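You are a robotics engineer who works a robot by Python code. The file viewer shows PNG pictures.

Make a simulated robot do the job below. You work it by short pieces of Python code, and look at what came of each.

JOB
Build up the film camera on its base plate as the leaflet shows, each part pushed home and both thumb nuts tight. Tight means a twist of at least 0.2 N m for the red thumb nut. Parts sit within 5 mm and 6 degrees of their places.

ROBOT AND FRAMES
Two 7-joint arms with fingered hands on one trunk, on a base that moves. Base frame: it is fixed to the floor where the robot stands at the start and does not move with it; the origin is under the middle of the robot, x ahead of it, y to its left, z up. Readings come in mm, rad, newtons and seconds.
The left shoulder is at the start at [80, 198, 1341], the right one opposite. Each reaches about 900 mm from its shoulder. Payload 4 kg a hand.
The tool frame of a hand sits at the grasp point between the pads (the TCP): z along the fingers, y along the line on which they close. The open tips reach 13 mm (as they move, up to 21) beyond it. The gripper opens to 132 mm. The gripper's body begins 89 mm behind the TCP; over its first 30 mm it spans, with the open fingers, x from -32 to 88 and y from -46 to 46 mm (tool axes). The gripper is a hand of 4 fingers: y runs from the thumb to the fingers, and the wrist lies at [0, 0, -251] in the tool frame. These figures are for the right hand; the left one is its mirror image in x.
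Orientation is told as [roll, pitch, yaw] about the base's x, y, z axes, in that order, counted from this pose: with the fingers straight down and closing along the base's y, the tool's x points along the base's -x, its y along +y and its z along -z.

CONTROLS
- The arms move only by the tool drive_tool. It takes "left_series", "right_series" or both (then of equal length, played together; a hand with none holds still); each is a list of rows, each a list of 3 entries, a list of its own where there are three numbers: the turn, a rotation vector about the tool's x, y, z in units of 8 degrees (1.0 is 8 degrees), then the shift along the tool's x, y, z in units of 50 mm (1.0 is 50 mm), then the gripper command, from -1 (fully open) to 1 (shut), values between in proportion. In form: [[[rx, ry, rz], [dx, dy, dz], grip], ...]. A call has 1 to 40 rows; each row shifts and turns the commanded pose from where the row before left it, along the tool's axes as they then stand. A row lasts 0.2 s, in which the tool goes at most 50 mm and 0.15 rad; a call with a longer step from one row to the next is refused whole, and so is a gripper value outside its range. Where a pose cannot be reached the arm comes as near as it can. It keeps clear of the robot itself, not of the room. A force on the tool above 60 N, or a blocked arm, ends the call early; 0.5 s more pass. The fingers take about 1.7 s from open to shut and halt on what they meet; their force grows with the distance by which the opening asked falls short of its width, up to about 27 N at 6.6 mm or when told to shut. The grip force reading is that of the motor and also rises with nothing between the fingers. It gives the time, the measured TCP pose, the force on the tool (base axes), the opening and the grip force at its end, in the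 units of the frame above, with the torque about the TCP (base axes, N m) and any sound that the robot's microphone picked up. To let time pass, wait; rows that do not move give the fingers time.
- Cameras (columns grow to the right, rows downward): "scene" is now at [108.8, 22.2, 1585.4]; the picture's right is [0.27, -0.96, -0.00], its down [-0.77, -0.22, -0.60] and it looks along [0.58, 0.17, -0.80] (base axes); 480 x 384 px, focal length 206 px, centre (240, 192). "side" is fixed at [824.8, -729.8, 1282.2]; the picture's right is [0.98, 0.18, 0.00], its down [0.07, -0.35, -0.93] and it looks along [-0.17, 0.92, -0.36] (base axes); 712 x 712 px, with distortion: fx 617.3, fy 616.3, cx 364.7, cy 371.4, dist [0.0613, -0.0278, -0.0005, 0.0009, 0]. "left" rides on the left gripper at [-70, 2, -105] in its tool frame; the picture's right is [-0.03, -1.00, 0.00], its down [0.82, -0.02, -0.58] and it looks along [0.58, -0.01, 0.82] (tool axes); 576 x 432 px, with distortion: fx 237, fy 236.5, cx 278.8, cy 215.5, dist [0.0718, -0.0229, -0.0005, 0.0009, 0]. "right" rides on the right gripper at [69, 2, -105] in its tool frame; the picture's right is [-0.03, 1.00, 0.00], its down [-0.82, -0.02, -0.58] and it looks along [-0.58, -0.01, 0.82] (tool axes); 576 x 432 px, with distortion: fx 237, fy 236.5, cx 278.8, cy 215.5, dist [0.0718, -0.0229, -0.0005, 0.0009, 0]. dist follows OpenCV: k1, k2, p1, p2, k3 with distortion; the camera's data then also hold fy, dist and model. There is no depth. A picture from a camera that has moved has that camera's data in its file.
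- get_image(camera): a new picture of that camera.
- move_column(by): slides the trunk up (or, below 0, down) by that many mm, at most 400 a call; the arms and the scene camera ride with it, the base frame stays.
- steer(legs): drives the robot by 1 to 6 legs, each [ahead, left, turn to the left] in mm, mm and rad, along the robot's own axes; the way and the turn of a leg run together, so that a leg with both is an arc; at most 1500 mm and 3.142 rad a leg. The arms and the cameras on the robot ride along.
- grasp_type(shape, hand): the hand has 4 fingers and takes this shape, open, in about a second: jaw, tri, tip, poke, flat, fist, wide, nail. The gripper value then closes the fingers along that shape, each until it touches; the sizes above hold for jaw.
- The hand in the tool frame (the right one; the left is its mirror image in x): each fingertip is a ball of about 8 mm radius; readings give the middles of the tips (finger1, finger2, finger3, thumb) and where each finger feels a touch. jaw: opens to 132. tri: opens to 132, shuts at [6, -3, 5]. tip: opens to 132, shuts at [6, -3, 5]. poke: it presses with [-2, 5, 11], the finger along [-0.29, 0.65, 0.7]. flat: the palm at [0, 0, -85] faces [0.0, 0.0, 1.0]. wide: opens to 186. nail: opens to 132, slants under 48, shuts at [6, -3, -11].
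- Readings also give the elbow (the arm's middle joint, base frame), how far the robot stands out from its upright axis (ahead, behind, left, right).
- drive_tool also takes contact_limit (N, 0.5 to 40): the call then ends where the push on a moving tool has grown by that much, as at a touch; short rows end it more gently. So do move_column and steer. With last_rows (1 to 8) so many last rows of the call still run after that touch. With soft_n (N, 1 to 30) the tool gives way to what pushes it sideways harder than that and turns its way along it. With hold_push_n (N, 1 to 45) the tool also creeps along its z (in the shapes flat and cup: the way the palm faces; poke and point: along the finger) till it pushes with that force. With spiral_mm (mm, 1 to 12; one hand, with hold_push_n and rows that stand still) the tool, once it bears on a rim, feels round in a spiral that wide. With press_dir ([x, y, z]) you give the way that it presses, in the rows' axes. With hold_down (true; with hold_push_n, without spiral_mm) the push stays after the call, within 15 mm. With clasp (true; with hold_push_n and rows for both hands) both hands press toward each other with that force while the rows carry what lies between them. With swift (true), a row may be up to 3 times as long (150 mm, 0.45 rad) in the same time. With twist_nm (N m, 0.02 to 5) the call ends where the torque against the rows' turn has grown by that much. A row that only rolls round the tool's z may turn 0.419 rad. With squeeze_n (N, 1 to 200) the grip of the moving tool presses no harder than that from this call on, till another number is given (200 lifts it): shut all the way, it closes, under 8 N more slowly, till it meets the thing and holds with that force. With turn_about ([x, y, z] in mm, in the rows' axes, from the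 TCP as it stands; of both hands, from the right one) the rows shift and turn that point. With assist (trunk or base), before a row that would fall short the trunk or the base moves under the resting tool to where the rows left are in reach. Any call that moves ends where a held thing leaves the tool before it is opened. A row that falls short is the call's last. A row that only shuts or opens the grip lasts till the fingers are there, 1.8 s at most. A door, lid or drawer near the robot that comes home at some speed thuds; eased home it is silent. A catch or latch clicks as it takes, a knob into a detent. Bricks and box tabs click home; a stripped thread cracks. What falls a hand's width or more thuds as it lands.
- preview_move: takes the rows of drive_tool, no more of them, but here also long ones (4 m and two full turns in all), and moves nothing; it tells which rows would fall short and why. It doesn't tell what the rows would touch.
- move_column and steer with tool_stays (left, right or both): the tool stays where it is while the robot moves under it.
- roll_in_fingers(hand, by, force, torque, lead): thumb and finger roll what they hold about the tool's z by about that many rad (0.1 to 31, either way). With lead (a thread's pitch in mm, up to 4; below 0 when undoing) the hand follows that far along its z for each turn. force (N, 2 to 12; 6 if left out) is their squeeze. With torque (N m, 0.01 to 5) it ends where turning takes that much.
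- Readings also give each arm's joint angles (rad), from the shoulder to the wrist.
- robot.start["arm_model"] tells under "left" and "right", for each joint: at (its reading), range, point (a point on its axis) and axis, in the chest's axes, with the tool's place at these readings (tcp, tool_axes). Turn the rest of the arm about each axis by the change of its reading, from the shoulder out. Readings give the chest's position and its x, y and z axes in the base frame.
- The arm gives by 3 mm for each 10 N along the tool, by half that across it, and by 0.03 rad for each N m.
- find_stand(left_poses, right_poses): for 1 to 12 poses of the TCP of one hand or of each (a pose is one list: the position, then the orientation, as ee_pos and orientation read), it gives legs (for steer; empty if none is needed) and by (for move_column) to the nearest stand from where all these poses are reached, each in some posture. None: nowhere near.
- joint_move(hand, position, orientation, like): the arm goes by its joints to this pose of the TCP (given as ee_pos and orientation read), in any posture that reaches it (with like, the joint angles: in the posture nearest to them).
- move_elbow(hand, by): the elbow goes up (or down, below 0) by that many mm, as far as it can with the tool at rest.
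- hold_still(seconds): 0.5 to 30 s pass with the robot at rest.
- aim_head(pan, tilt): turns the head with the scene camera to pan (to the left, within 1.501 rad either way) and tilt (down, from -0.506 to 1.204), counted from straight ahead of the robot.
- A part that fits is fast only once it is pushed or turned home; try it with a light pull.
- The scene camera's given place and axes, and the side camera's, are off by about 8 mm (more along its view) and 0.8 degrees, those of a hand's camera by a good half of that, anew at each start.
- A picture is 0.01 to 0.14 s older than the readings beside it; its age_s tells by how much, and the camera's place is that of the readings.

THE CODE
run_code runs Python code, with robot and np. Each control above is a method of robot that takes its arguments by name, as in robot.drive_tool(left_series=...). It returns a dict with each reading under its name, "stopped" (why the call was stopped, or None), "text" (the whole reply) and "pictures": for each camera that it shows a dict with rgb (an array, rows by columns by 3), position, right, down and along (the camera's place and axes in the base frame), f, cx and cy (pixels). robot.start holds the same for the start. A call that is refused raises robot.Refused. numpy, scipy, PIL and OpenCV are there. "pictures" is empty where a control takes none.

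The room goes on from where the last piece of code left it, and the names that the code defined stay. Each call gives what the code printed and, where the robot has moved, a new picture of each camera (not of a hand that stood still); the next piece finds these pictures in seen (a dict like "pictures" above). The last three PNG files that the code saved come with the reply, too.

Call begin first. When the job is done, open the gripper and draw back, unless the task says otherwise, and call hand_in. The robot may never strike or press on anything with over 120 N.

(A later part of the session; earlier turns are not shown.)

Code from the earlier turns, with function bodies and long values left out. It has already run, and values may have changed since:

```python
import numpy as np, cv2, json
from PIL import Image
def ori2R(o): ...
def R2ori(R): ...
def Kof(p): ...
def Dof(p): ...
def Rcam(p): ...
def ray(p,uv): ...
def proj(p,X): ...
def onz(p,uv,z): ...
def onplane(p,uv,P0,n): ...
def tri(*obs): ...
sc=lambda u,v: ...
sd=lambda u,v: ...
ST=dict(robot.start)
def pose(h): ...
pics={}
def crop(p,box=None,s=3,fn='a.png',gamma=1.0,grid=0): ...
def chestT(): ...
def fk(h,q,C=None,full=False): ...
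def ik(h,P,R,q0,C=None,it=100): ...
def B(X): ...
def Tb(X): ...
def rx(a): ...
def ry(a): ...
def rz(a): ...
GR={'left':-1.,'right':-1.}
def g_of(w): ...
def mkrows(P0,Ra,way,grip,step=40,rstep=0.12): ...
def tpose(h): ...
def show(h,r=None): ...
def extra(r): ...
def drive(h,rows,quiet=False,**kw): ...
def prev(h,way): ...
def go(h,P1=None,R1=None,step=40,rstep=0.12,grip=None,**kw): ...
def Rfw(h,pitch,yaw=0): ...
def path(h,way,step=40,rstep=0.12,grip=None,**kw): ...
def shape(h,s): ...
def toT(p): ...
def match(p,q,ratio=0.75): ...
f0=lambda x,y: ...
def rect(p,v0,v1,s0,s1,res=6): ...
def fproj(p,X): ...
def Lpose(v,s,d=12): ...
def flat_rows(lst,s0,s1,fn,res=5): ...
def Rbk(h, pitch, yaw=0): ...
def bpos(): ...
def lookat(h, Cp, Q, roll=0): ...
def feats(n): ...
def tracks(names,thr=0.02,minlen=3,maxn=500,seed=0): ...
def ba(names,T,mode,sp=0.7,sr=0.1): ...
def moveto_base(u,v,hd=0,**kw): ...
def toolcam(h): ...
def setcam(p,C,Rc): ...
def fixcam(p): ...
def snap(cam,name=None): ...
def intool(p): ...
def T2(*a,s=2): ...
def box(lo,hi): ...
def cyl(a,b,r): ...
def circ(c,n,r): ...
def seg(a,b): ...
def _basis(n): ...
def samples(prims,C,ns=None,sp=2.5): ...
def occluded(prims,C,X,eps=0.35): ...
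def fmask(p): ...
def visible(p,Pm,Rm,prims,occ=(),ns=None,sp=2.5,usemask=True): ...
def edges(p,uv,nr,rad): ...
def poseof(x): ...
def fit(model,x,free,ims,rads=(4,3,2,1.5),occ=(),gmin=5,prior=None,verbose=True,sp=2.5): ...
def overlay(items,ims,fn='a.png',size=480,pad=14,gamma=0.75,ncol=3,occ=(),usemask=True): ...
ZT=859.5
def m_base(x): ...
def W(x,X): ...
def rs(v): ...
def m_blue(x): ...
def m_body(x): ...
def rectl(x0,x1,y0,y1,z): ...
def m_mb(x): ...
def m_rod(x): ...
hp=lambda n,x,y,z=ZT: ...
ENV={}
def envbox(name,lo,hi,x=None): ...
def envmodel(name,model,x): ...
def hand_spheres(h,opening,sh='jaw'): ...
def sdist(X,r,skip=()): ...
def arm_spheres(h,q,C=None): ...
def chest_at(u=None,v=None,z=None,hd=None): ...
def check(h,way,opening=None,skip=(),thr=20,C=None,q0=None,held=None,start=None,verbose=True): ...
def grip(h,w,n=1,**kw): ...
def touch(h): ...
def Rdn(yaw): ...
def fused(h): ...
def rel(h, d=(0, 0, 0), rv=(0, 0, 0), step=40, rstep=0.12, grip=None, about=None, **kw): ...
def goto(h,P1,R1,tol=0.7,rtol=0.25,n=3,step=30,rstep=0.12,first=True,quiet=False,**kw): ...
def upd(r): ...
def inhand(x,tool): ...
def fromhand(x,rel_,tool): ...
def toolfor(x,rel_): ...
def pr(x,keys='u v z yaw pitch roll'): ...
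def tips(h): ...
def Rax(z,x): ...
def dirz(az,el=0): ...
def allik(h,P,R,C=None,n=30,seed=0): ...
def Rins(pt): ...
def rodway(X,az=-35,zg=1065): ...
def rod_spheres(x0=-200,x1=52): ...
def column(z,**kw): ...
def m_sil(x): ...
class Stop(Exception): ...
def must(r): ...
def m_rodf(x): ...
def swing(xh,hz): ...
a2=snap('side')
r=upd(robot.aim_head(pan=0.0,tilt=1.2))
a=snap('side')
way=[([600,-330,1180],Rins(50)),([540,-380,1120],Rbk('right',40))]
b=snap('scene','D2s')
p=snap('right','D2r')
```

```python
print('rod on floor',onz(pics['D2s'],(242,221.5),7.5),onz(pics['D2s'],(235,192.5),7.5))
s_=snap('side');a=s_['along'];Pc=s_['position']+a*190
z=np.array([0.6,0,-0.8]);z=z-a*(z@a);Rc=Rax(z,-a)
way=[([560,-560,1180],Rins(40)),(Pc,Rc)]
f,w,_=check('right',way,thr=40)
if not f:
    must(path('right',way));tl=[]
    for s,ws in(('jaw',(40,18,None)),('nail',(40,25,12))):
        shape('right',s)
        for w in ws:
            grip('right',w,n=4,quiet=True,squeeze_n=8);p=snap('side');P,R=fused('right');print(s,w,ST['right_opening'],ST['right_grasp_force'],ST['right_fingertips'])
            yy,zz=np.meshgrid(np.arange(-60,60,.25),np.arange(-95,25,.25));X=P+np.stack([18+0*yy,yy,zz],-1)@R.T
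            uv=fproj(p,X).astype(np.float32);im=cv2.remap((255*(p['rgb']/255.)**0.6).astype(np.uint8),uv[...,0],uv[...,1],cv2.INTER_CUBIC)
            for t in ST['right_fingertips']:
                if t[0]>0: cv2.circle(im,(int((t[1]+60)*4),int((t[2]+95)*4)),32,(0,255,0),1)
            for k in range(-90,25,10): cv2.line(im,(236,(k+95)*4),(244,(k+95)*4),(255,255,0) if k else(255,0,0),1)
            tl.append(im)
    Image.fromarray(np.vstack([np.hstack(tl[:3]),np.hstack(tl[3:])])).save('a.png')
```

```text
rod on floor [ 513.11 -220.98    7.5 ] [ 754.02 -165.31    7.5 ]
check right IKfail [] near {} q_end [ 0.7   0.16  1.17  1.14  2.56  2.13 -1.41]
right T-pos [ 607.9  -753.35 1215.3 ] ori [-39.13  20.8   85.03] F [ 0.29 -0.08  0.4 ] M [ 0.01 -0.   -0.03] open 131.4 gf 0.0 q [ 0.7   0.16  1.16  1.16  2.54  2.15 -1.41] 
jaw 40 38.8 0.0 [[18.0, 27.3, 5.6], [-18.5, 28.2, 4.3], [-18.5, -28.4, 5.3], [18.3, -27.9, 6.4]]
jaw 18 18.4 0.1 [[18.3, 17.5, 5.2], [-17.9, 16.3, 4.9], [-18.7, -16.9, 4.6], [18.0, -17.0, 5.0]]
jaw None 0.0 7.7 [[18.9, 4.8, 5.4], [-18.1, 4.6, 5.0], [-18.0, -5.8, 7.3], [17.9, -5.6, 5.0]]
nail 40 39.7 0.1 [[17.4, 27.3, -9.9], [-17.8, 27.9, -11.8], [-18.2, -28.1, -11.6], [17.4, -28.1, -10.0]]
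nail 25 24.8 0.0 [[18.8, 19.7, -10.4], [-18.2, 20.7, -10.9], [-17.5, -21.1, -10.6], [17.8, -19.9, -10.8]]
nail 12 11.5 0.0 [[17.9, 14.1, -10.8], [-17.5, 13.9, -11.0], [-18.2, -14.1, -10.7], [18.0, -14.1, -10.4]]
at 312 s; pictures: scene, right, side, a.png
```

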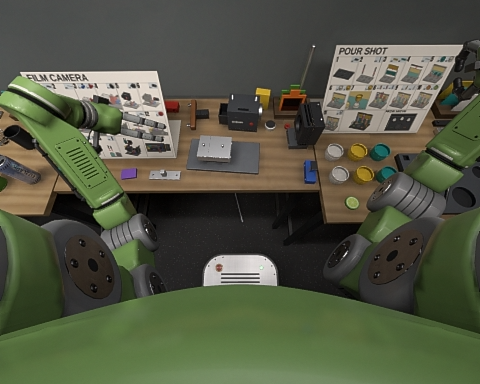

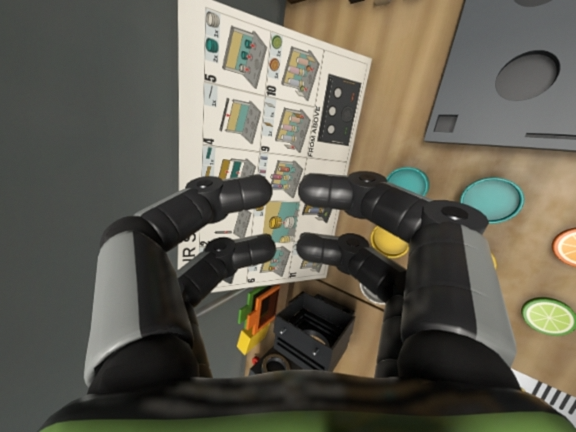

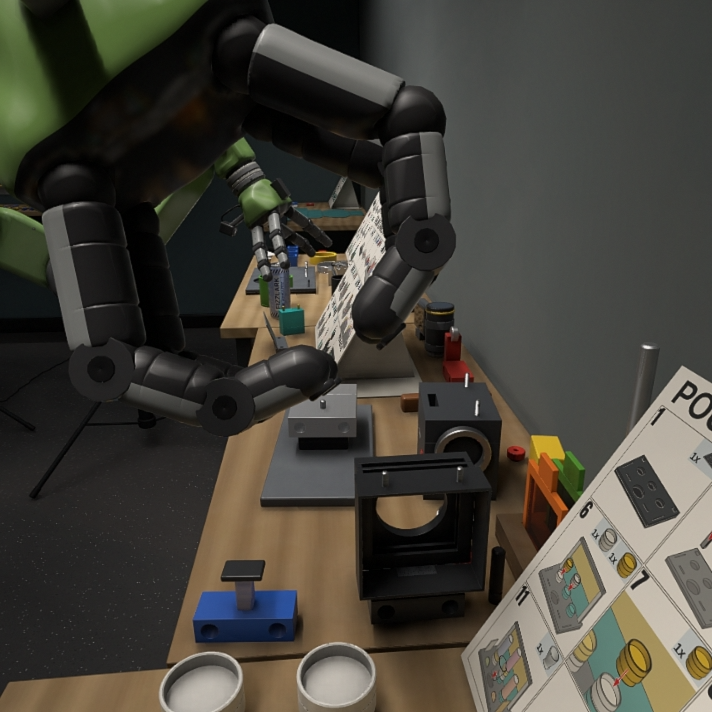

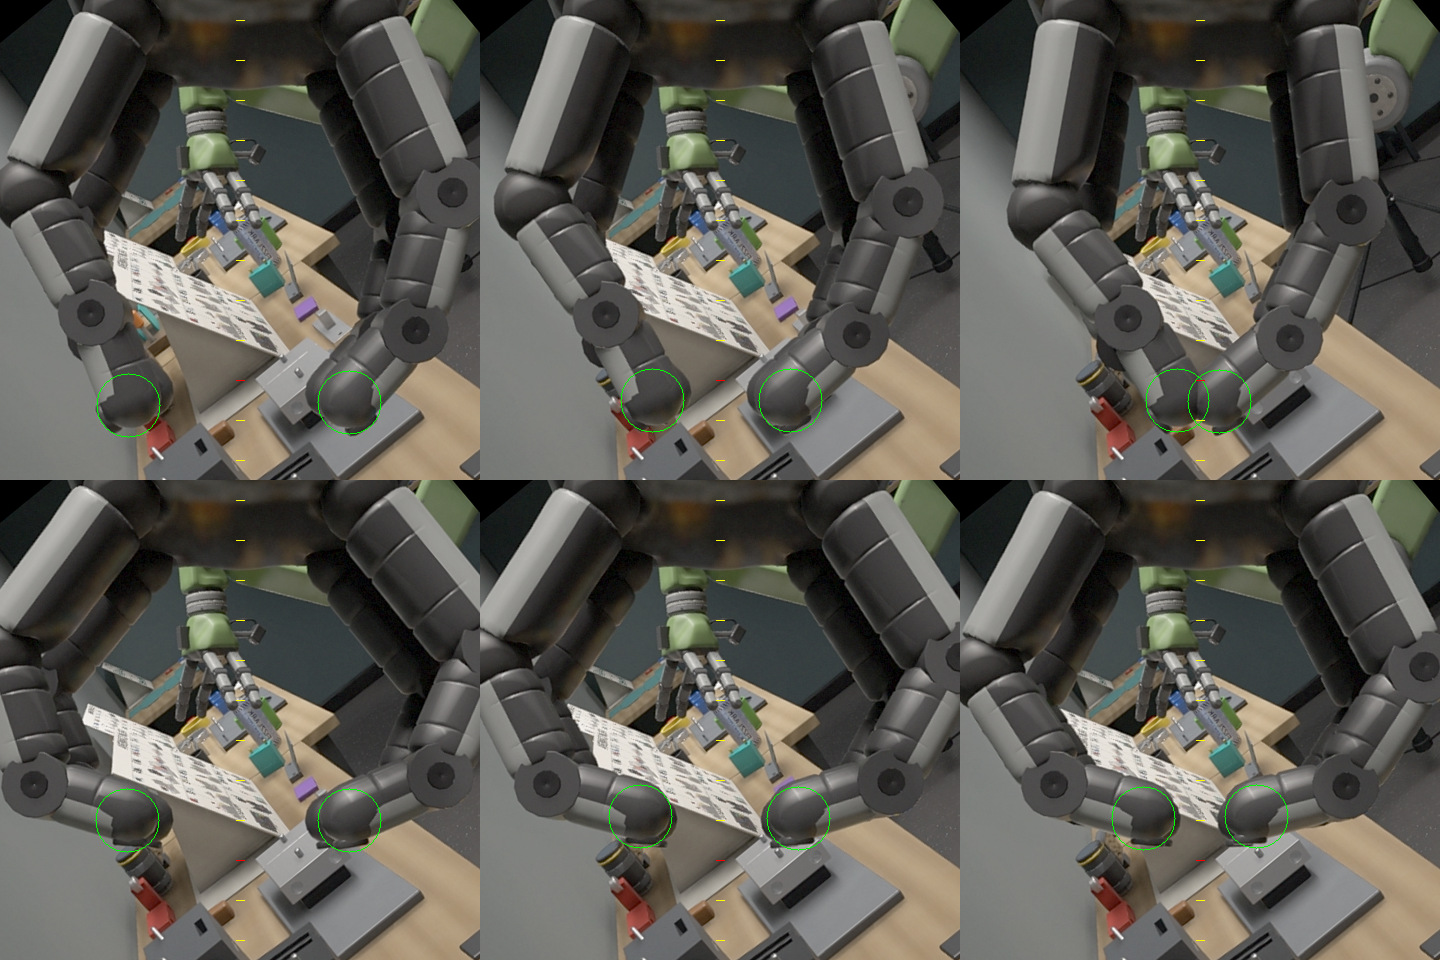

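```python
shape('right','jaw')
way=[([560,-560,1180],Rins(40)),([520,-420,1120],Rfw('right',25,30))]
f,w,_=check('right',way,thr=40);must(path('right',way))
shape('left','jaw')
way=[([510,30,1120],Rfw('left',25))]
f,w,_=check('left',way,thr=40);must(path('left',way))
column(1400)
moveto_base(-100,-10)
b,_=bpos()
for h,sg in(('right',-1),('left',1)):
    way=[([b[0]+420,b[1]+sg*220,1020],Rfw(h,15))]
    f,w,_=check(h,way,thr=60);must(path(h,way))
print(ST['stands out'],ST['trunk travel left (down, up)'])
```

```text
check right IKfail [] near {} q_end [ 0.24 -0.58  1.54  1.45  2.19  2.85 -0.27]
right T-pos [ 517.19 -420.37 1119.  ] ori [ -0.29 -25.15  30.25] F [ 0.11 -0.34 -0.1 ] M [-0.03 -0.   -0.03] open 131.5 gf 0.0 q [ 0.24 -0.58  1.52  1.47  2.17  2.88 -0.3 ] 
check left IKfail [] near {} q_end [ 0.14 -0.61  1.44  1.65  1.94  2.83  0.21]
left T-pos [ 511.3    29.41 1119.3 ] ori [  -0.06   25.15 -179.74] F [-0.45 -0.49  0.6 ] M [-0.02 -0.03  0.04] open 131.7 gf 0.1 q [ 0.14 -0.59  1.35  1.7   2.01  2.75  0.28] 
base (array([-98.14, -11.2 ,   0.  ]), np.float64(-0.5729577951308238))
check right IKfail [] near {} q_end [ 0.07 -0.5   0.84  1.89  2.11  2.59  0.45]
right T-pos [ 322.76 -231.15 1022.4 ] ori [ -0.29 -15.24   0.23] F [ 0.12  0.07 -0.4 ] M [0.02 0.01 0.  ] open 131.5 gf 0.1 q [ 0.07 -0.65  1.08  1.75  2.22  2.44  0.56] 
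check left IKfail [] near {} q_end [ 0.09 -0.57  0.95  1.82  2.15  2.54  0.49]
left T-pos [ 323.2   207.68 1020.5 ] ori [  -0.06   15.24 -179.97] F [-0.27 -0.23  0.1 ] M [-0.02 -0.05 -0.02] open 131.7 gf 0.1 q [ 0.08 -0.67  1.09  1.74  2.23  2.43  0.57] 
[449.0, 275.0, 305.0, 301.0] [-807.0, 33.0]
at 325 s; pictures: scene, right, left, side
```

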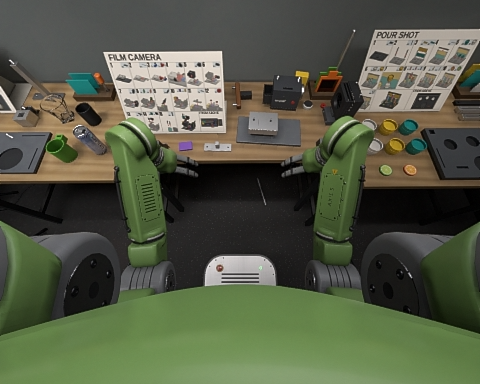

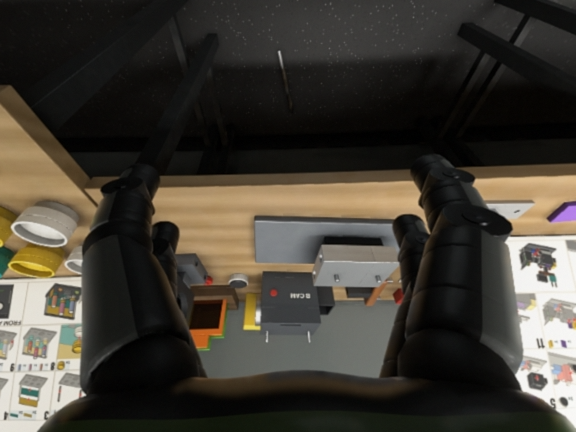

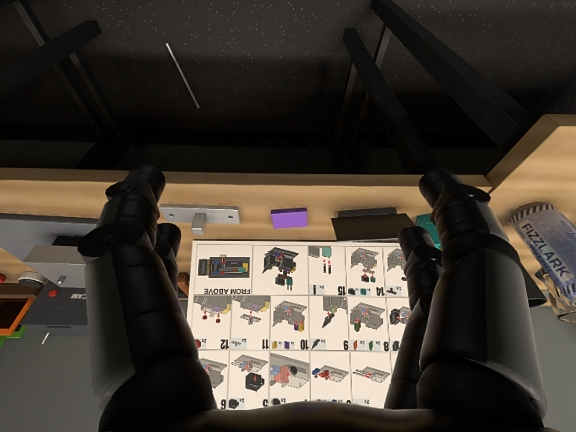

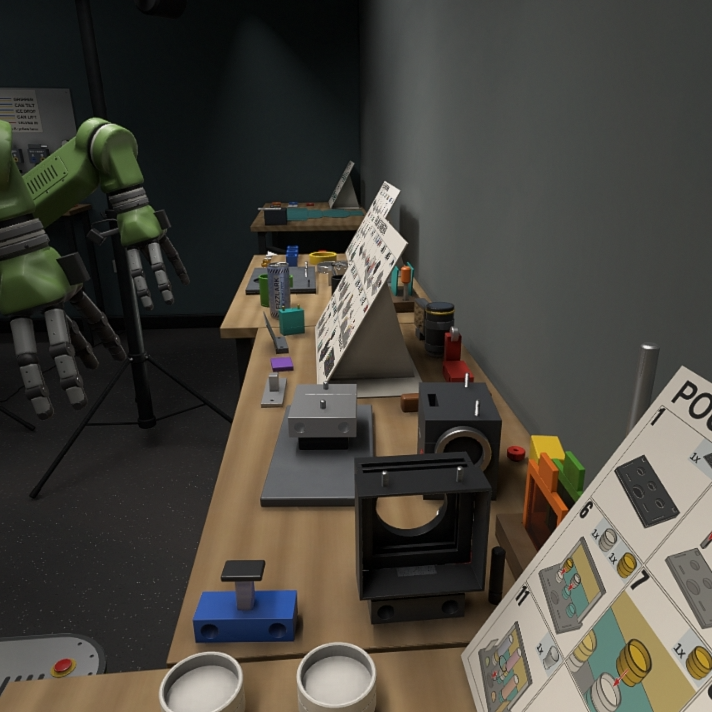

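```python
a=snap('side');b=snap('scene');print('button',tri((a,(64,666)),(b,(219,267.5))))
pl=snap('left');pr_=snap('right');print('rod near',tri((pl,(168,43)),(pr_,(279,51))),'far',tri((pl,(198,107)),(pr_,(293,111))))
print('elbows',Tb(ST['left_elbow']),Tb(ST['right_elbow']))
for h in('left','right'): print(Tb(fk(h,ST[h+'_joint angles'],full=True)[1])[1:6])
must(column(ST['chest position'][2]-390));must(column(ST['chest position'][2]-250));show('right')
upd(robot.aim_head(pan=-0.1,tilt=0.9));
```

```text
button (array([ 31.94, 126.56, 232.05]), [11.5, 11.5])
rod near (array([ 547.29, -221.74,    0.69]), [1.9, 1.9]) far (array([ 772.12, -161.48,   29.68]), [0.3, 0.3])
elbows [ -17.69  186.52 1123.4 ] [ -16.37 -211.11 1124.6 ]
[[ -15.41  185.83 1394.3 ]
 [-119.21  177.68 1262.5 ]
 [ -18.22  185.62 1123.73]
 [  82.61  193.65 1147.84]
 [ 254.73  207.21 1263.04]]
[[ -17.44 -209.18 1394.34]
 [-119.34 -201.32 1261.07]
 [ -17.48 -209.21 1123.  ]
 [  83.19 -217.   1148.31]
 [ 254.01 -230.13 1265.33]]
  >> right hand out of reach, approached as far as the arm can: row 1 (row 1: the arm would meet the robot's body; short by 187.0 mm and 0.0 rad)
  >> right hand out of reach, approached as far as the arm can: row 1 (row 1: the arm would meet the robot's body; short by 229.0 mm and 0.0 rad)
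right T-pos [ 321.62 -231.14  798.7 ] ori [ -0.29 -15.13   0.11] F [ 0.1  -0.76 -0.3 ] M [ 0.01 -0.   -0.03] open 131.5 gf 0.0 q [ 0.07 -0.64  1.04  1.75  2.22  2.44  0.56]
at 330 s; pictures: scene, right, left, side
```

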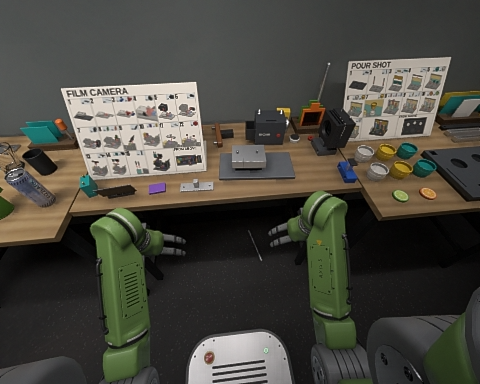

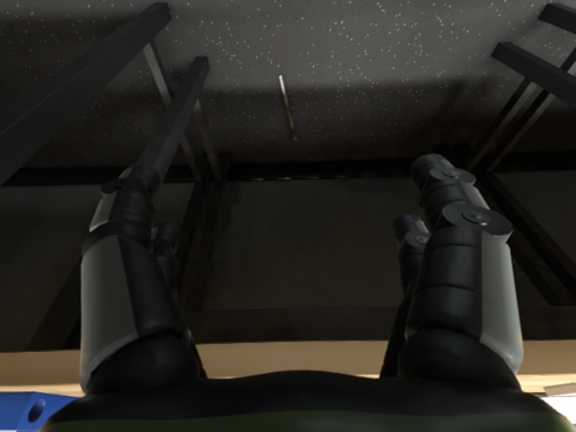

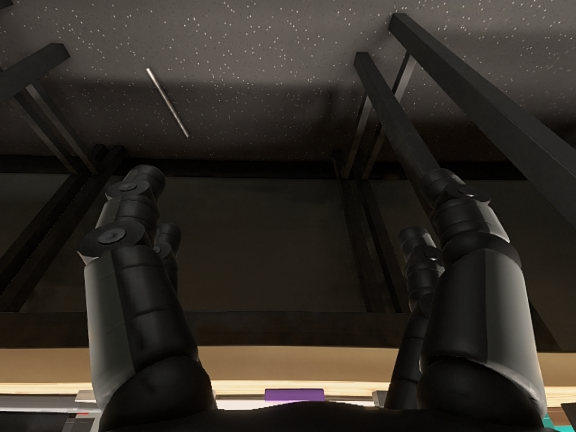

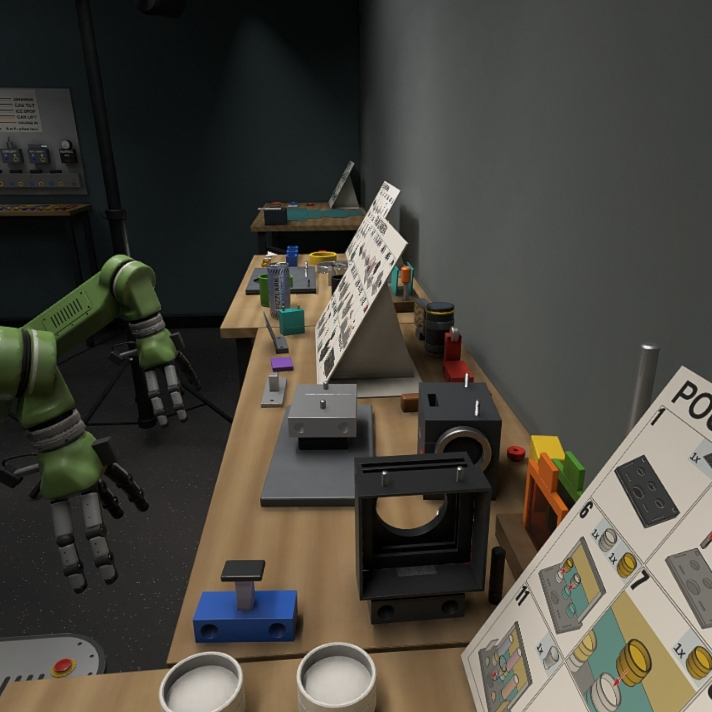

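```python
envbox('floor',[-2000,-2000,-100],[2000,2000,0])
ENV['table']=[];envbox('table',[452,-506,825],[908,493,ZT]);envbox('apron',[480,-506,770],[908,493,830])
envbox('legR',[470,-500,0],[908,-430,830]);envbox('legL',[470,415,0],[908,490,830])
must(moveto_base(-250,-10));b,_=bpos();cz=ST['chest position'][2];print(cz)
for h,sg in(('right',-1),('left',1)):
    way=[([b[0]+620,b[1]+sg*220,cz-430],Rfw(h,15))]
    f,w,_=check(h,way,thr=60);must(path(h,way))
must(column(cz-300));print(ST['chest position'])
must(column(700));print(ST['chest position']);show('right');show('left');print(Tb(ST['right_elbow']))
```

```text
base (array([-246.71,  -10.71,    0.  ]), np.float64(0.3437746770784911))
1175.4
check right IKfail [] near {'table': (60, 0, 'cam')} q_end [0.05 0.17 0.63 1.11 2.48 2.03 0.85]
right T-pos [ 375.27 -231.16  748.5 ] ori [ -0.17 -15.07   0.17] F [-0.44  0.65  1.  ] M [-0.01 -0.04  0.03] open 131.5 gf 0.1 q [0.05 0.18 0.62 1.13 2.47 2.04 0.84] 
check left IKfail [] near {'table': (60, 0, 'cam')} q_end [0.04 0.17 0.63 1.1  2.48 2.02 0.86]
left T-pos [372.95 210.01 744.6 ] ori [  0.    14.9  179.86] F [ 0.43 -0.33  0.4 ] M [ 0.01  0.02 -0.02] open 131.7 gf 0.1 q [0.04 0.17 0.63 1.12 2.47 2.04 0.84] 
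[-230.4, -78.1, 878.3]
[-231.3, -77.4, 701.7]
right T-pos [ 374.87 -231.46  270.5 ] ori [ -0.17 -15.07   0.17] F [ 0.03  0.1  -0.5 ] M [-0.01  0.01  0.01] open 131.5 gf 0.0 q [0.05 0.18 0.6  1.14 2.47 2.04 0.84] 
left T-pos [372.32 209.26 267.4 ] ori [   0.     15.18 -179.97] F [ 0.65  0.44 -0.1 ] M [-0.01  0.03  0.04] open 131.7 gf 0.1 q [0.04 0.17 0.61 1.13 2.48 2.03 0.85] 
[   9.42 -218.06  443.7 ]
at 344 s; pictures: scene, right, left, side
```

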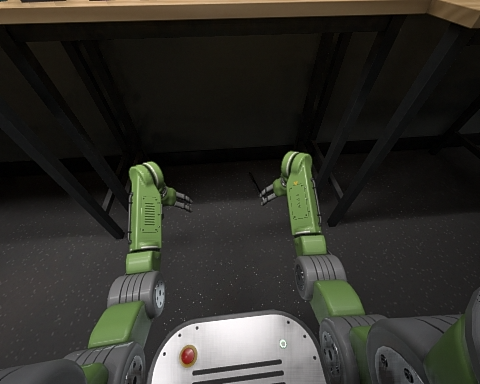

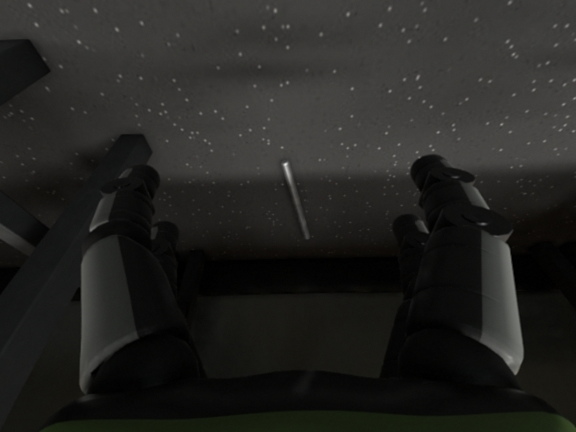

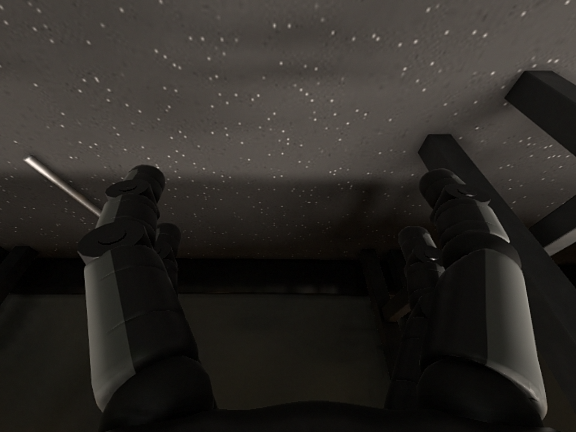

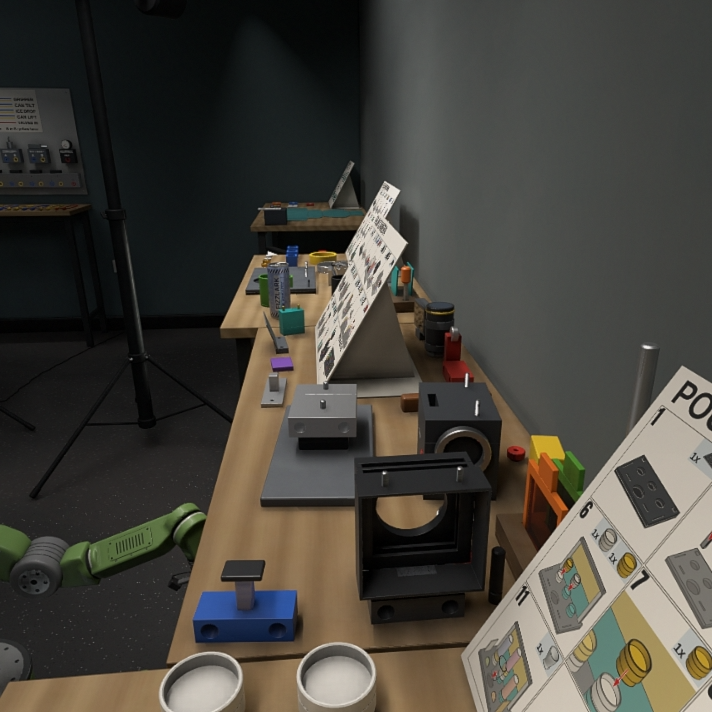

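```python
pl=snap('left','F0l');pr_=snap('right','F0r')
print('near',tri((pl,(27,160)),(pr_,(285,161))),onz(pr_,(285,161),7.5),'far',onz(pr_,(307,237),7.5))
print('leg R',onz(pr_,(150,150),0),onz(pr_,(143,134),0),'leg L',onz(pl,(418,152),0),onz(pl,(430,134),0),'nbR',onz(pr_,(50,70),0),'back',onz(pr_,(300,257),0))
must(column(615));print(ST['chest position'])
must(moveto_base(-90,10));p=snap('right','F1r');show('right')
must(moveto_base(60,10));p=snap('right','F2r');show('right');show('left')
```

```text
near (array([ 543.52, -222.56,   11.32]), [2.8, 2.8]) [ 542.88 -222.59    7.5 ] far [ 786.44 -165.59    7.5 ]
leg R [ 519.68 -455.06    0.  ] [ 489.59 -452.74    0.  ] leg L [521.92 443.46   0.  ] [487.84 445.81   0.  ] nbR [ 397.67 -528.01    0.  ] back [ 901.58 -177.72    0.  ]
[-232.0, -76.9, 613.8]
base (array([-91.25,  10.03,   0.  ]), np.float64(-0.34377467707849424))
right T-pos [ 529.97 -214.89  183.2 ] ori [ -0.17 -15.13  -0.23] F [ 0.4  -0.43 -0.1 ] M [0.   0.01 0.  ] open 131.5 gf 0.1 q [0.05 0.18 0.61 1.13 2.47 2.04 0.84] 
base (array([65.23, 13.21,  0.  ]), np.float64(0.5156620156177382))
right T-pos [ 685.23 -210.53  183.8 ] ori [ -0.17 -14.9    0.17] F [-0.63 -0.03  0.5 ] M [-0.   -0.01  0.  ] open 131.5 gf 0.2 q [0.05 0.18 0.61 1.13 2.47 2.04 0.84] 
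left T-pos [682.38 230.59 180.3 ] ori [ -0.06  15.13 179.98] F [-0.43 -0.4  -0.1 ] M [0.01 0.01 0.01] open 131.7 gf 0.1 q [0.04 0.18 0.6  1.15 2.48 2.03 0.85]
at 350 s; pictures: scene, right, left, side
```

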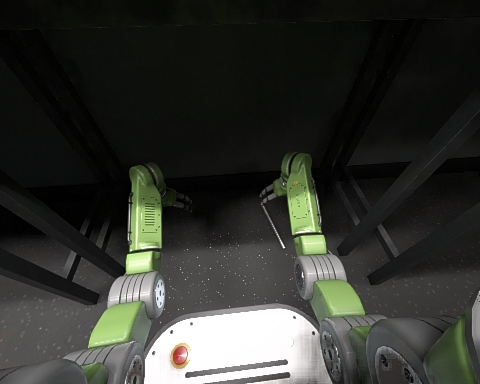

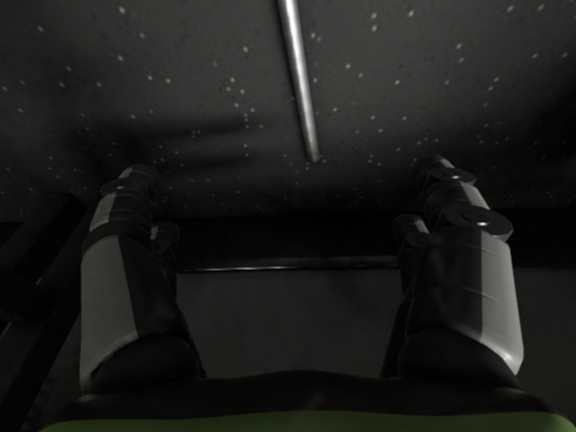

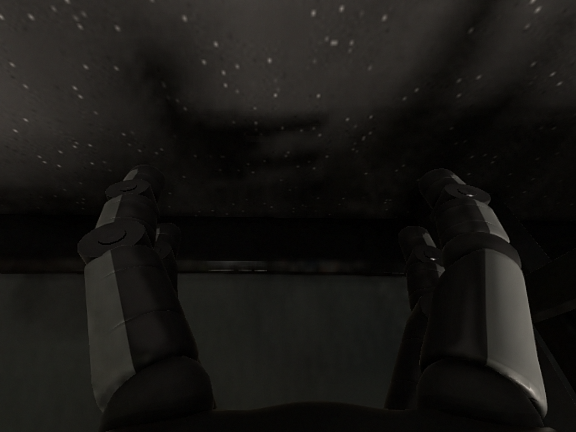

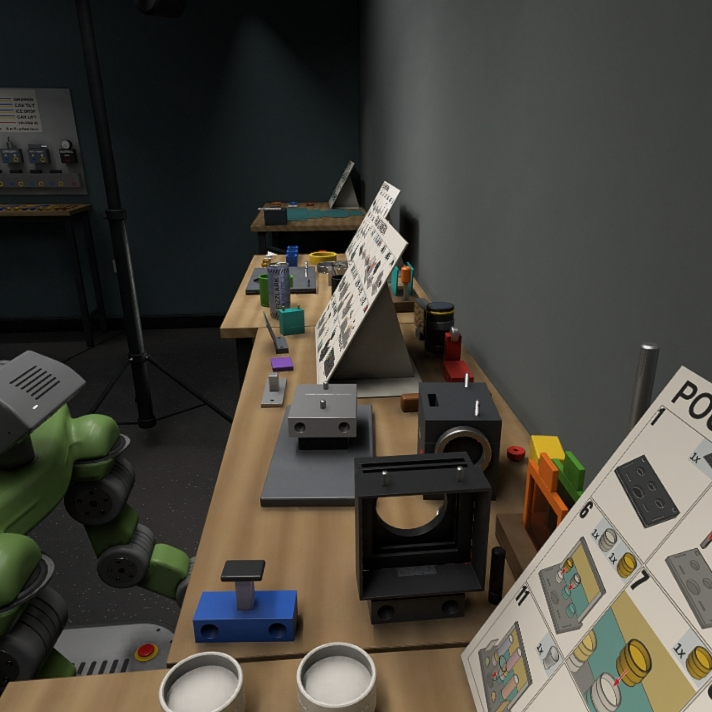

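```python
must(moveto_base(95,10))
XF=dict(u=664.7,v=-194.1,z=7.5,R=np.eye(3),yaw=13.2,pitch=90,a=-125,b=125)
shape('right','nail')
Rg=Rdn(13.2);way=[(np.array([600,-209,110.]),Rg),(np.array([664.7,-194,50]),Rg),(np.array([664.7,-194,3]),Rg)]
check('right',way,opening=27,skip=('floor',),thr=40)
must(go('right',*way[0],grip=g_of(27)));goto('right',*way[0],first=False);snap('right','F3')
goto('right',*way[1]);snap('right','F4')
XF=fit(m_rodf,XF,'u v yaw',['F1r','F2r','F3','F4'],rads=(4,3,2),gmin=2)
overlay([(m_rodf,XF)],['F2r','F3','F4'],gamma=0.5)
```

```text
base (array([94.54,  2.97,  0.  ]), np.float64(-0.17188733853924712))
check right IKfail [] near {} q_end [0.   0.41 0.23 0.75 2.64 1.65 0.84]
right T-pos [ 599.17 -210.    111.  ] ori [ 0.    0.06 13.18] F [-0.78 -0.19  0.  ] M [0.02 0.03 0.03] open 75.5 gf 0.1 q [ 0.04 -0.05  0.69  1.15  2.34  2.24  0.49] 
right at [ 599.23 -208.34  109.01] err [ 0.77 -0.66  0.99] [0.08 0.1  0.  ] F [-0.43  0.33  0.6 ] q [ 0.04 -0.06  0.69  1.16  2.34  2.23  0.5 ] chestz 614.8
right at [ 664.19 -193.76   50.68] err [ 0.51 -0.24 -0.68] [0.26 0.18 0.09] F [-0.44 -0.08 -0.4 ] q [-0.    0.3   0.38  0.87  2.54  1.87  0.74] chestz 614.8
u=664.5(0.2) v=-194.7(0.1) yaw=13.4(0.1) | n,med: [(81, 0.33), (57, 0.21), (93, 0.28), (70, 0.23)]
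at 361 s; pictures: scene, right, left, side, a.png
```

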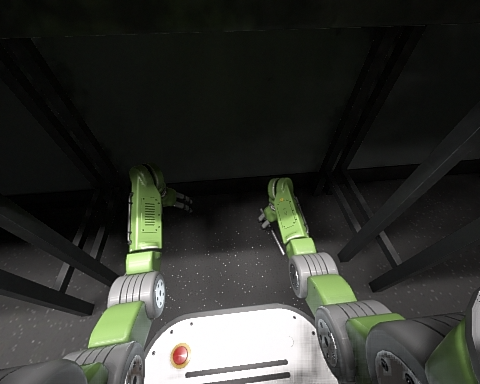

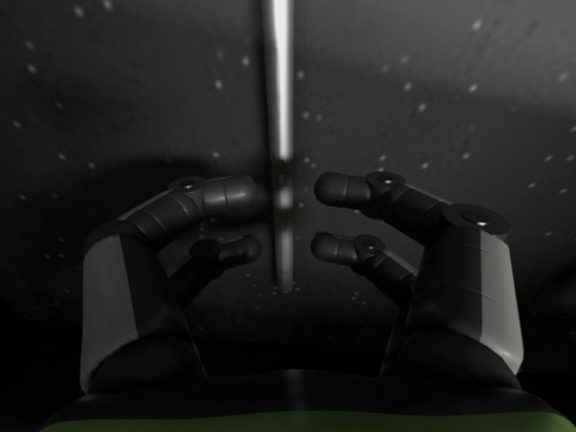

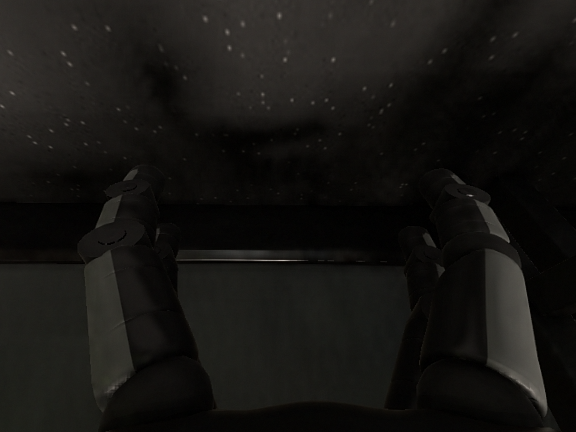

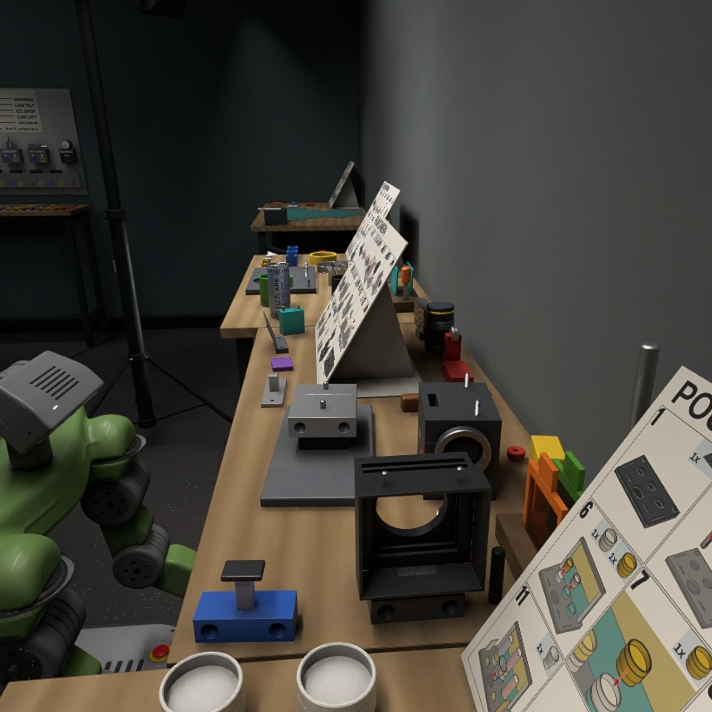

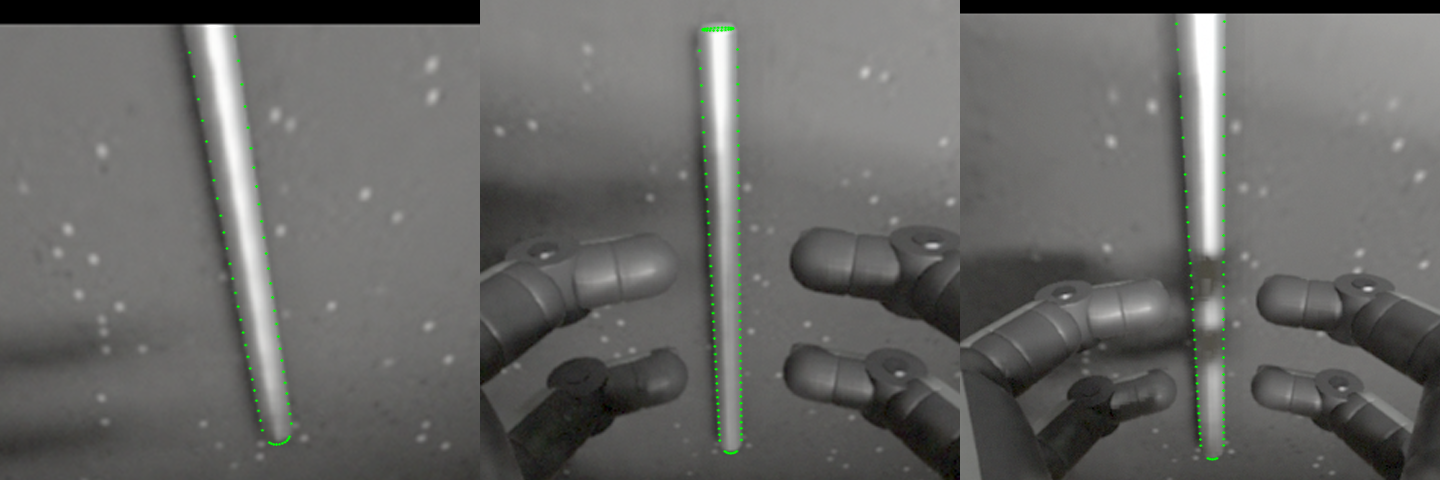

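```python
Z0=[0,0,0]
def still(h,n,g=None,**kw): return drive(h,[[Z0,Z0,GR[h] if g is None else g]]*n,**kw)
Rg=Rdn(XF['yaw']);Pg=np.array([XF['u'],XF['v'],2.])
must(go('right',Pg+[0,0,12],Rg,step=12));must(goto('right',Pg,Rg,first=True,step=6,contact_limit=4))
must(still('right',6,hold_push_n=3));tips('right')
must(still('right',4,1.,hold_push_n=3,squeeze_n=5));tips('right')
must(rel('right',[0,0,16],step=8));tips('right')
r=upd(robot.hold_still(seconds=3));print(r['right_mean force']);tips('right')
p=snap('right','F5');crop(p,(150,60,430,340),s=3,gamma=0.5)
```

```text
right T-pos [ 665.57 -195.98   13.8 ] ori [ 0.17 -0.29 13.52] F [-0.38  0.11 -0.3 ] M [ 0.    0.01 -0.05] open 26.3 gf 0.0 q [0.01 0.38 0.26 0.79 2.62 1.71 0.8 ] 
right at [ 665.06 -194.85    1.77] err [-0.54  0.15  0.23] [ 0.05 -0.08  0.07] F [0.45 0.49 0.5 ] q [0.   0.41 0.22 0.75 2.64 1.66 0.83] chestz 614.8
right T-pos [ 662.99 -193.37   -2.8 ] ori [ 0.06  0.06 13.18] F [-2.14 -0.22  4.2 ] M [ 0.02 -0.04  0.01] open 26.4 gf 0.0 q [0.   0.43 0.2  0.73 2.65 1.63 0.85] 
tips [[18.6, 21.7, -11.0], [-18.2, 21.1, -11.0], [-18.4, -20.6, -10.5], [19.5, -20.6, -11.3]] touch [[18.4, 16.8, -3.2], [-18.7, 16.3, -2.8], [-18.9, -17.0, -2.8], [18.2, -21.0, -2.8]]
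right T-pos [ 663.95 -194.37   -4.1 ] ori [ 0.06  0.06 13.18] F [ 0.91 -0.47  1.1 ] M [-0.03 -0.02 -0.02] open 13.6 gf 5.3 q [0.   0.42 0.21 0.74 2.65 1.63 0.84] 
tips [[17.9, 13.1, -11.2], [-17.5, 12.5, -12.1], [-18.3, -14.0, -10.7], [19.0, -15.8, -11.2]] touch [[18.1, 6.0, -12.7], [-18.2, 8.3, -9.6], [-18.2, -8.6, -9.2], [19.0, -7.4, -12.3]]
right T-pos [ 663.87 -192.48   12.3 ] ori [ 0.06  0.11 13.18] F [ 1.    0.23 -1.4 ] M [ 0.02 -0.04 -0.01] open 12.8 gf 4.8 q [-0.    0.38  0.26  0.79  2.62  1.71  0.81] 
tips [[17.9, 13.1, -11.2], [-17.0, 12.9, -11.2], [-18.3, -14.0, -10.7], [18.3, -14.0, -12.1]] touch [[18.0, 7.3, -12.1], [-18.4, 7.2, -10.9], [-19.0, -7.4, -10.8], [19.4, -8.6, -12.1]]
[0.0, 0.08, -0.8]
tips [[17.9, 13.1, -11.2], [-17.0, 12.9, -11.2], [-18.3, -14.0, -10.7], [18.3, -14.0, -12.1]] touch [[17.8, 6.5, -11.8], [-20.1, 7.0, -11.3], [-17.2, -7.3, -10.7], [18.9, -8.0, -11.8]]
at 373 s; pictures: scene, right, side, a.png
```

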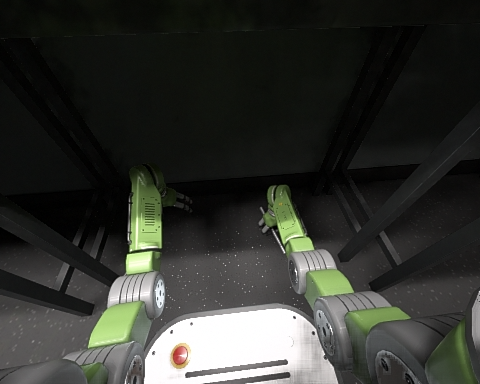

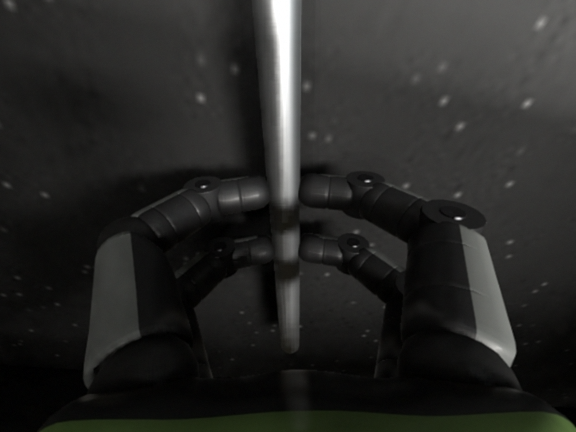

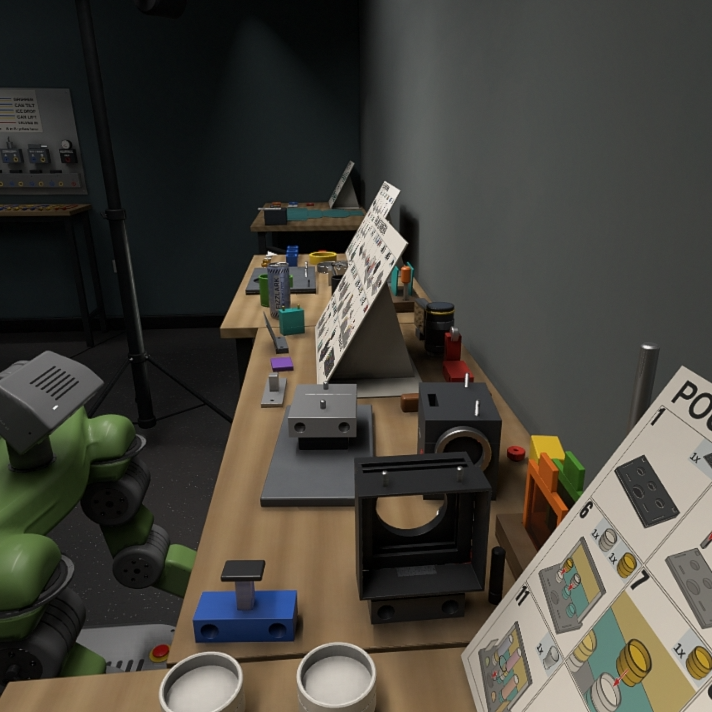

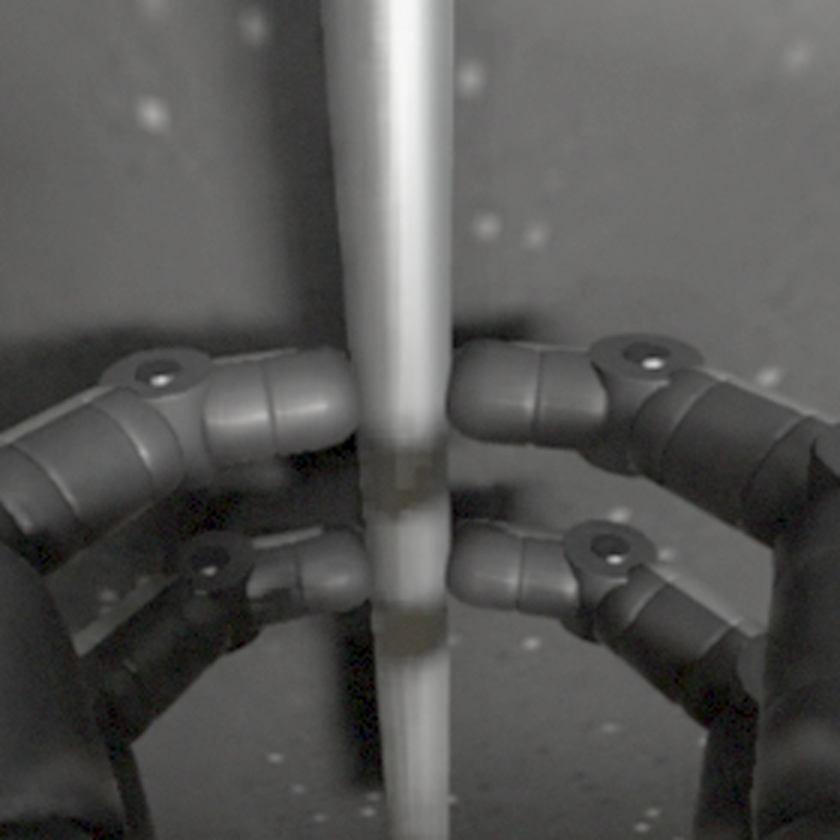

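```python
def tz(h):
    t=[a for a in (ST.get(h+'_touch') or []) if a is not None]
    return 'n=%d open %.1f gf %.1f touch z %s'%(len(t),ST[h+'_opening'],ST[h+'_grasp_force'],[a[2] for a in t])
def shake(h,amp=60,step=20):
    for dd in([-amp,0,0],[amp,0,0],[0,amp,0],[0,-amp,0],[0,0,amp/2],[0,0,-amp/2]):
        must(rel(h,dd,step=step,quiet=True))
    print(tz(h))
shake('right',60,20);shake('right',60,35);p1=snap('right')
must(still('right',4,squeeze_n=10));print(tz('right'))
shake('right',60,20);shake('right',60,35)
r=upd(robot.hold_still(seconds=10));print(tz('right'));p2=snap('right')
Image.fromarray(np.hstack([crop(q,(200,60,380,380),s=2,gamma=0.5,fn=None) for q in(pics['F5'],p1,p2)])).save('a.png')
```

```text
n=4 open 12.5 gf 4.8 touch z [-11.5, -11.5, -11.0, -11.3]
n=4 open 12.6 gf 5.6 touch z [-10.4, -10.6, -11.2, -11.8]
right T-pos [ 664.02 -195.22   11.9 ] ori [-0.06  0.06 13.29] F [ 0.08  0.29 -1.6 ] M [ 0.04 -0.01  0.04] open 11.7 gf 9.9 q [0.   0.38 0.25 0.8  2.62 1.71 0.81] 
n=4 open 11.7 gf 9.9 touch z [-11.8, -12.1, -11.7, -11.5]
n=4 open 11.6 gf 10.0 touch z [-12.1, -11.7, -13.2, -12.1]
n=4 open 11.6 gf 9.7 touch z [-12.4, -12.1, -12.8, -12.4]
n=4 open 11.6 gf 10.7 touch z [-12.2, -12.3, -11.9, -12.1]
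at 405 s; pictures: scene, side, a.png
```

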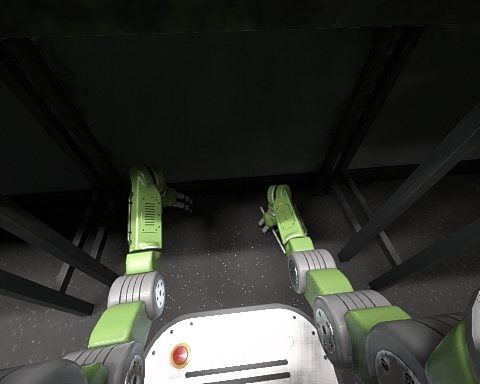

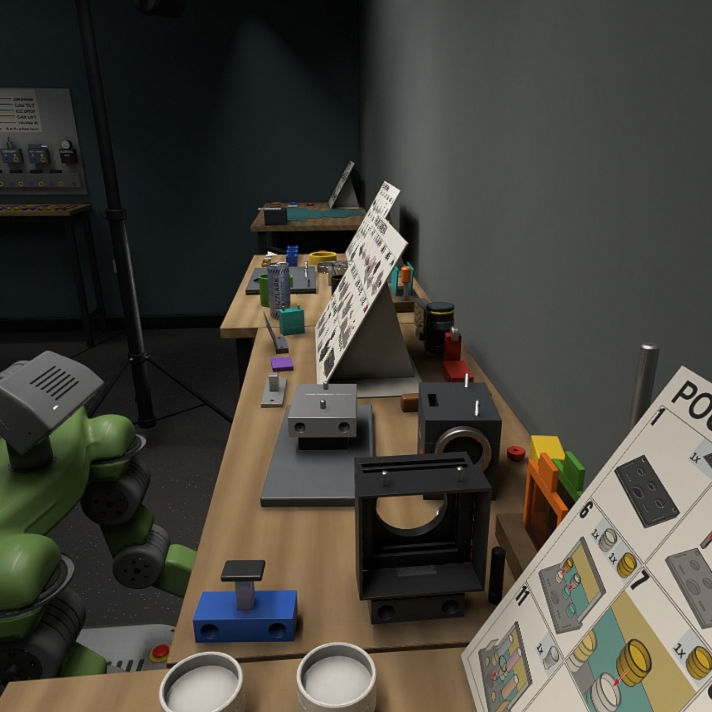

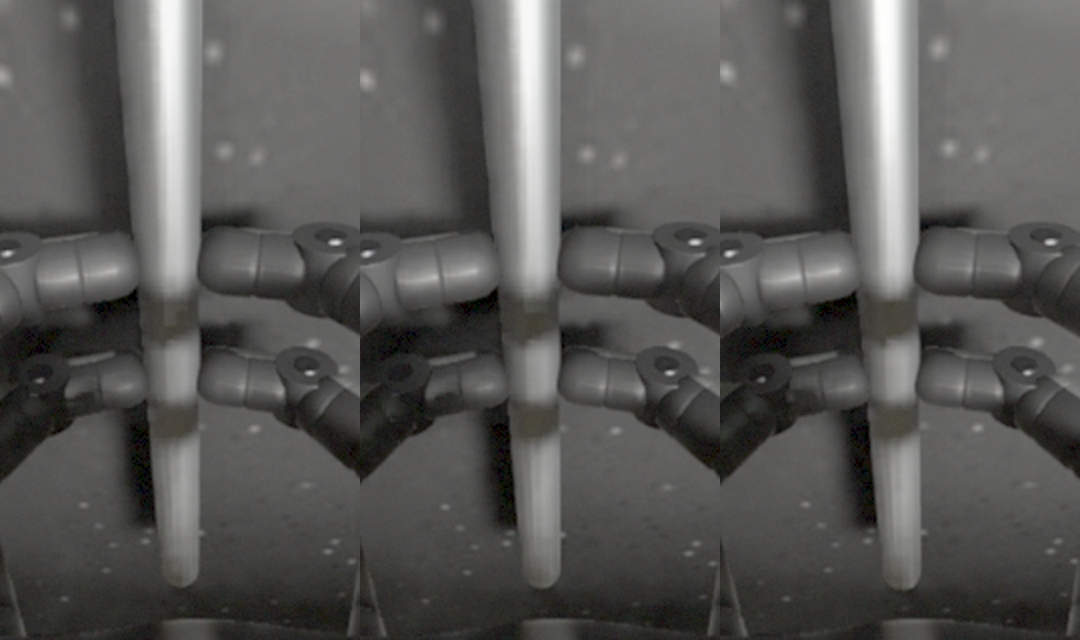

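```python
def rodsph(a=-125,b=125,z=-11.5): return np.array([(x,0,z,7.5) for x in np.linspace(a,b,18)])
def chk(h,lo):
    still(h,2,quiet=True);print(tz(h))
    if ST[h+'_opening']<lo: raise Stop('slip')
way=[([665,-190,60],Rdn(85.4)),([680,-190,185],Rdn(85.4))]
f,w,_=check('right',way,held=rodsph(),thr=50,skip=('floor',))
must(path('right',way,step=15,rstep=0.06));chk('right',10)
must(moveto_base(-80,0));chk('right',10)
must(moveto_base(-260,-10));chk('right',10);show('right');show('left');print(ST['stands out'])
```

```text
check right IKfail [] near {} q_end [-0.01  0.23  0.77  0.83  2.29  2.32 -0.77]
right T-pos [ 678.44 -191.33  185.9 ] ori [ 0.    0.   85.08] F [ 0.25 -0.59 -1.  ] M [0.   0.   0.02] open 11.8 gf 9.9 q [-0.01  0.23  0.77  0.84  2.28  2.33 -0.78] 
n=4 open 11.8 gf 10.3 touch z [-12.0, -11.9, -11.8, -11.8]
base (array([-79.51,   6.36,   0.  ]), np.float64(-0.5156620156177414))
n=4 open 11.8 gf 10.2 touch z [-12.0, -12.4, -12.8, -10.8]
base (array([-259.18,  -12.14,    0.  ]), np.float64(0.2291831180523263))
n=4 open 11.6 gf 9.8 touch z [-12.4, -11.0, -11.7, -11.5]
right T-pos [ 323.49 -205.26  185.3 ] ori [ 0.06  0.   85.49] F [-0.19  0.05 -0.8 ] M [-0.05  0.02 -0.01] open 11.6 gf 9.8 q [-0.01  0.23  0.77  0.84  2.28  2.33 -0.78] 
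left T-pos [356.9  206.59 179.7 ] ori [ -0.06  15.07 179.86] F [-1.07 -0.11  0.1 ] M [0.   0.01 0.01] open 131.7 gf 0.0 q [0.04 0.18 0.6  1.15 2.48 2.03 0.85] 
[653.0, 275.0, 301.0, 289.0]
at 416 s; pictures: scene, right, left, side
```

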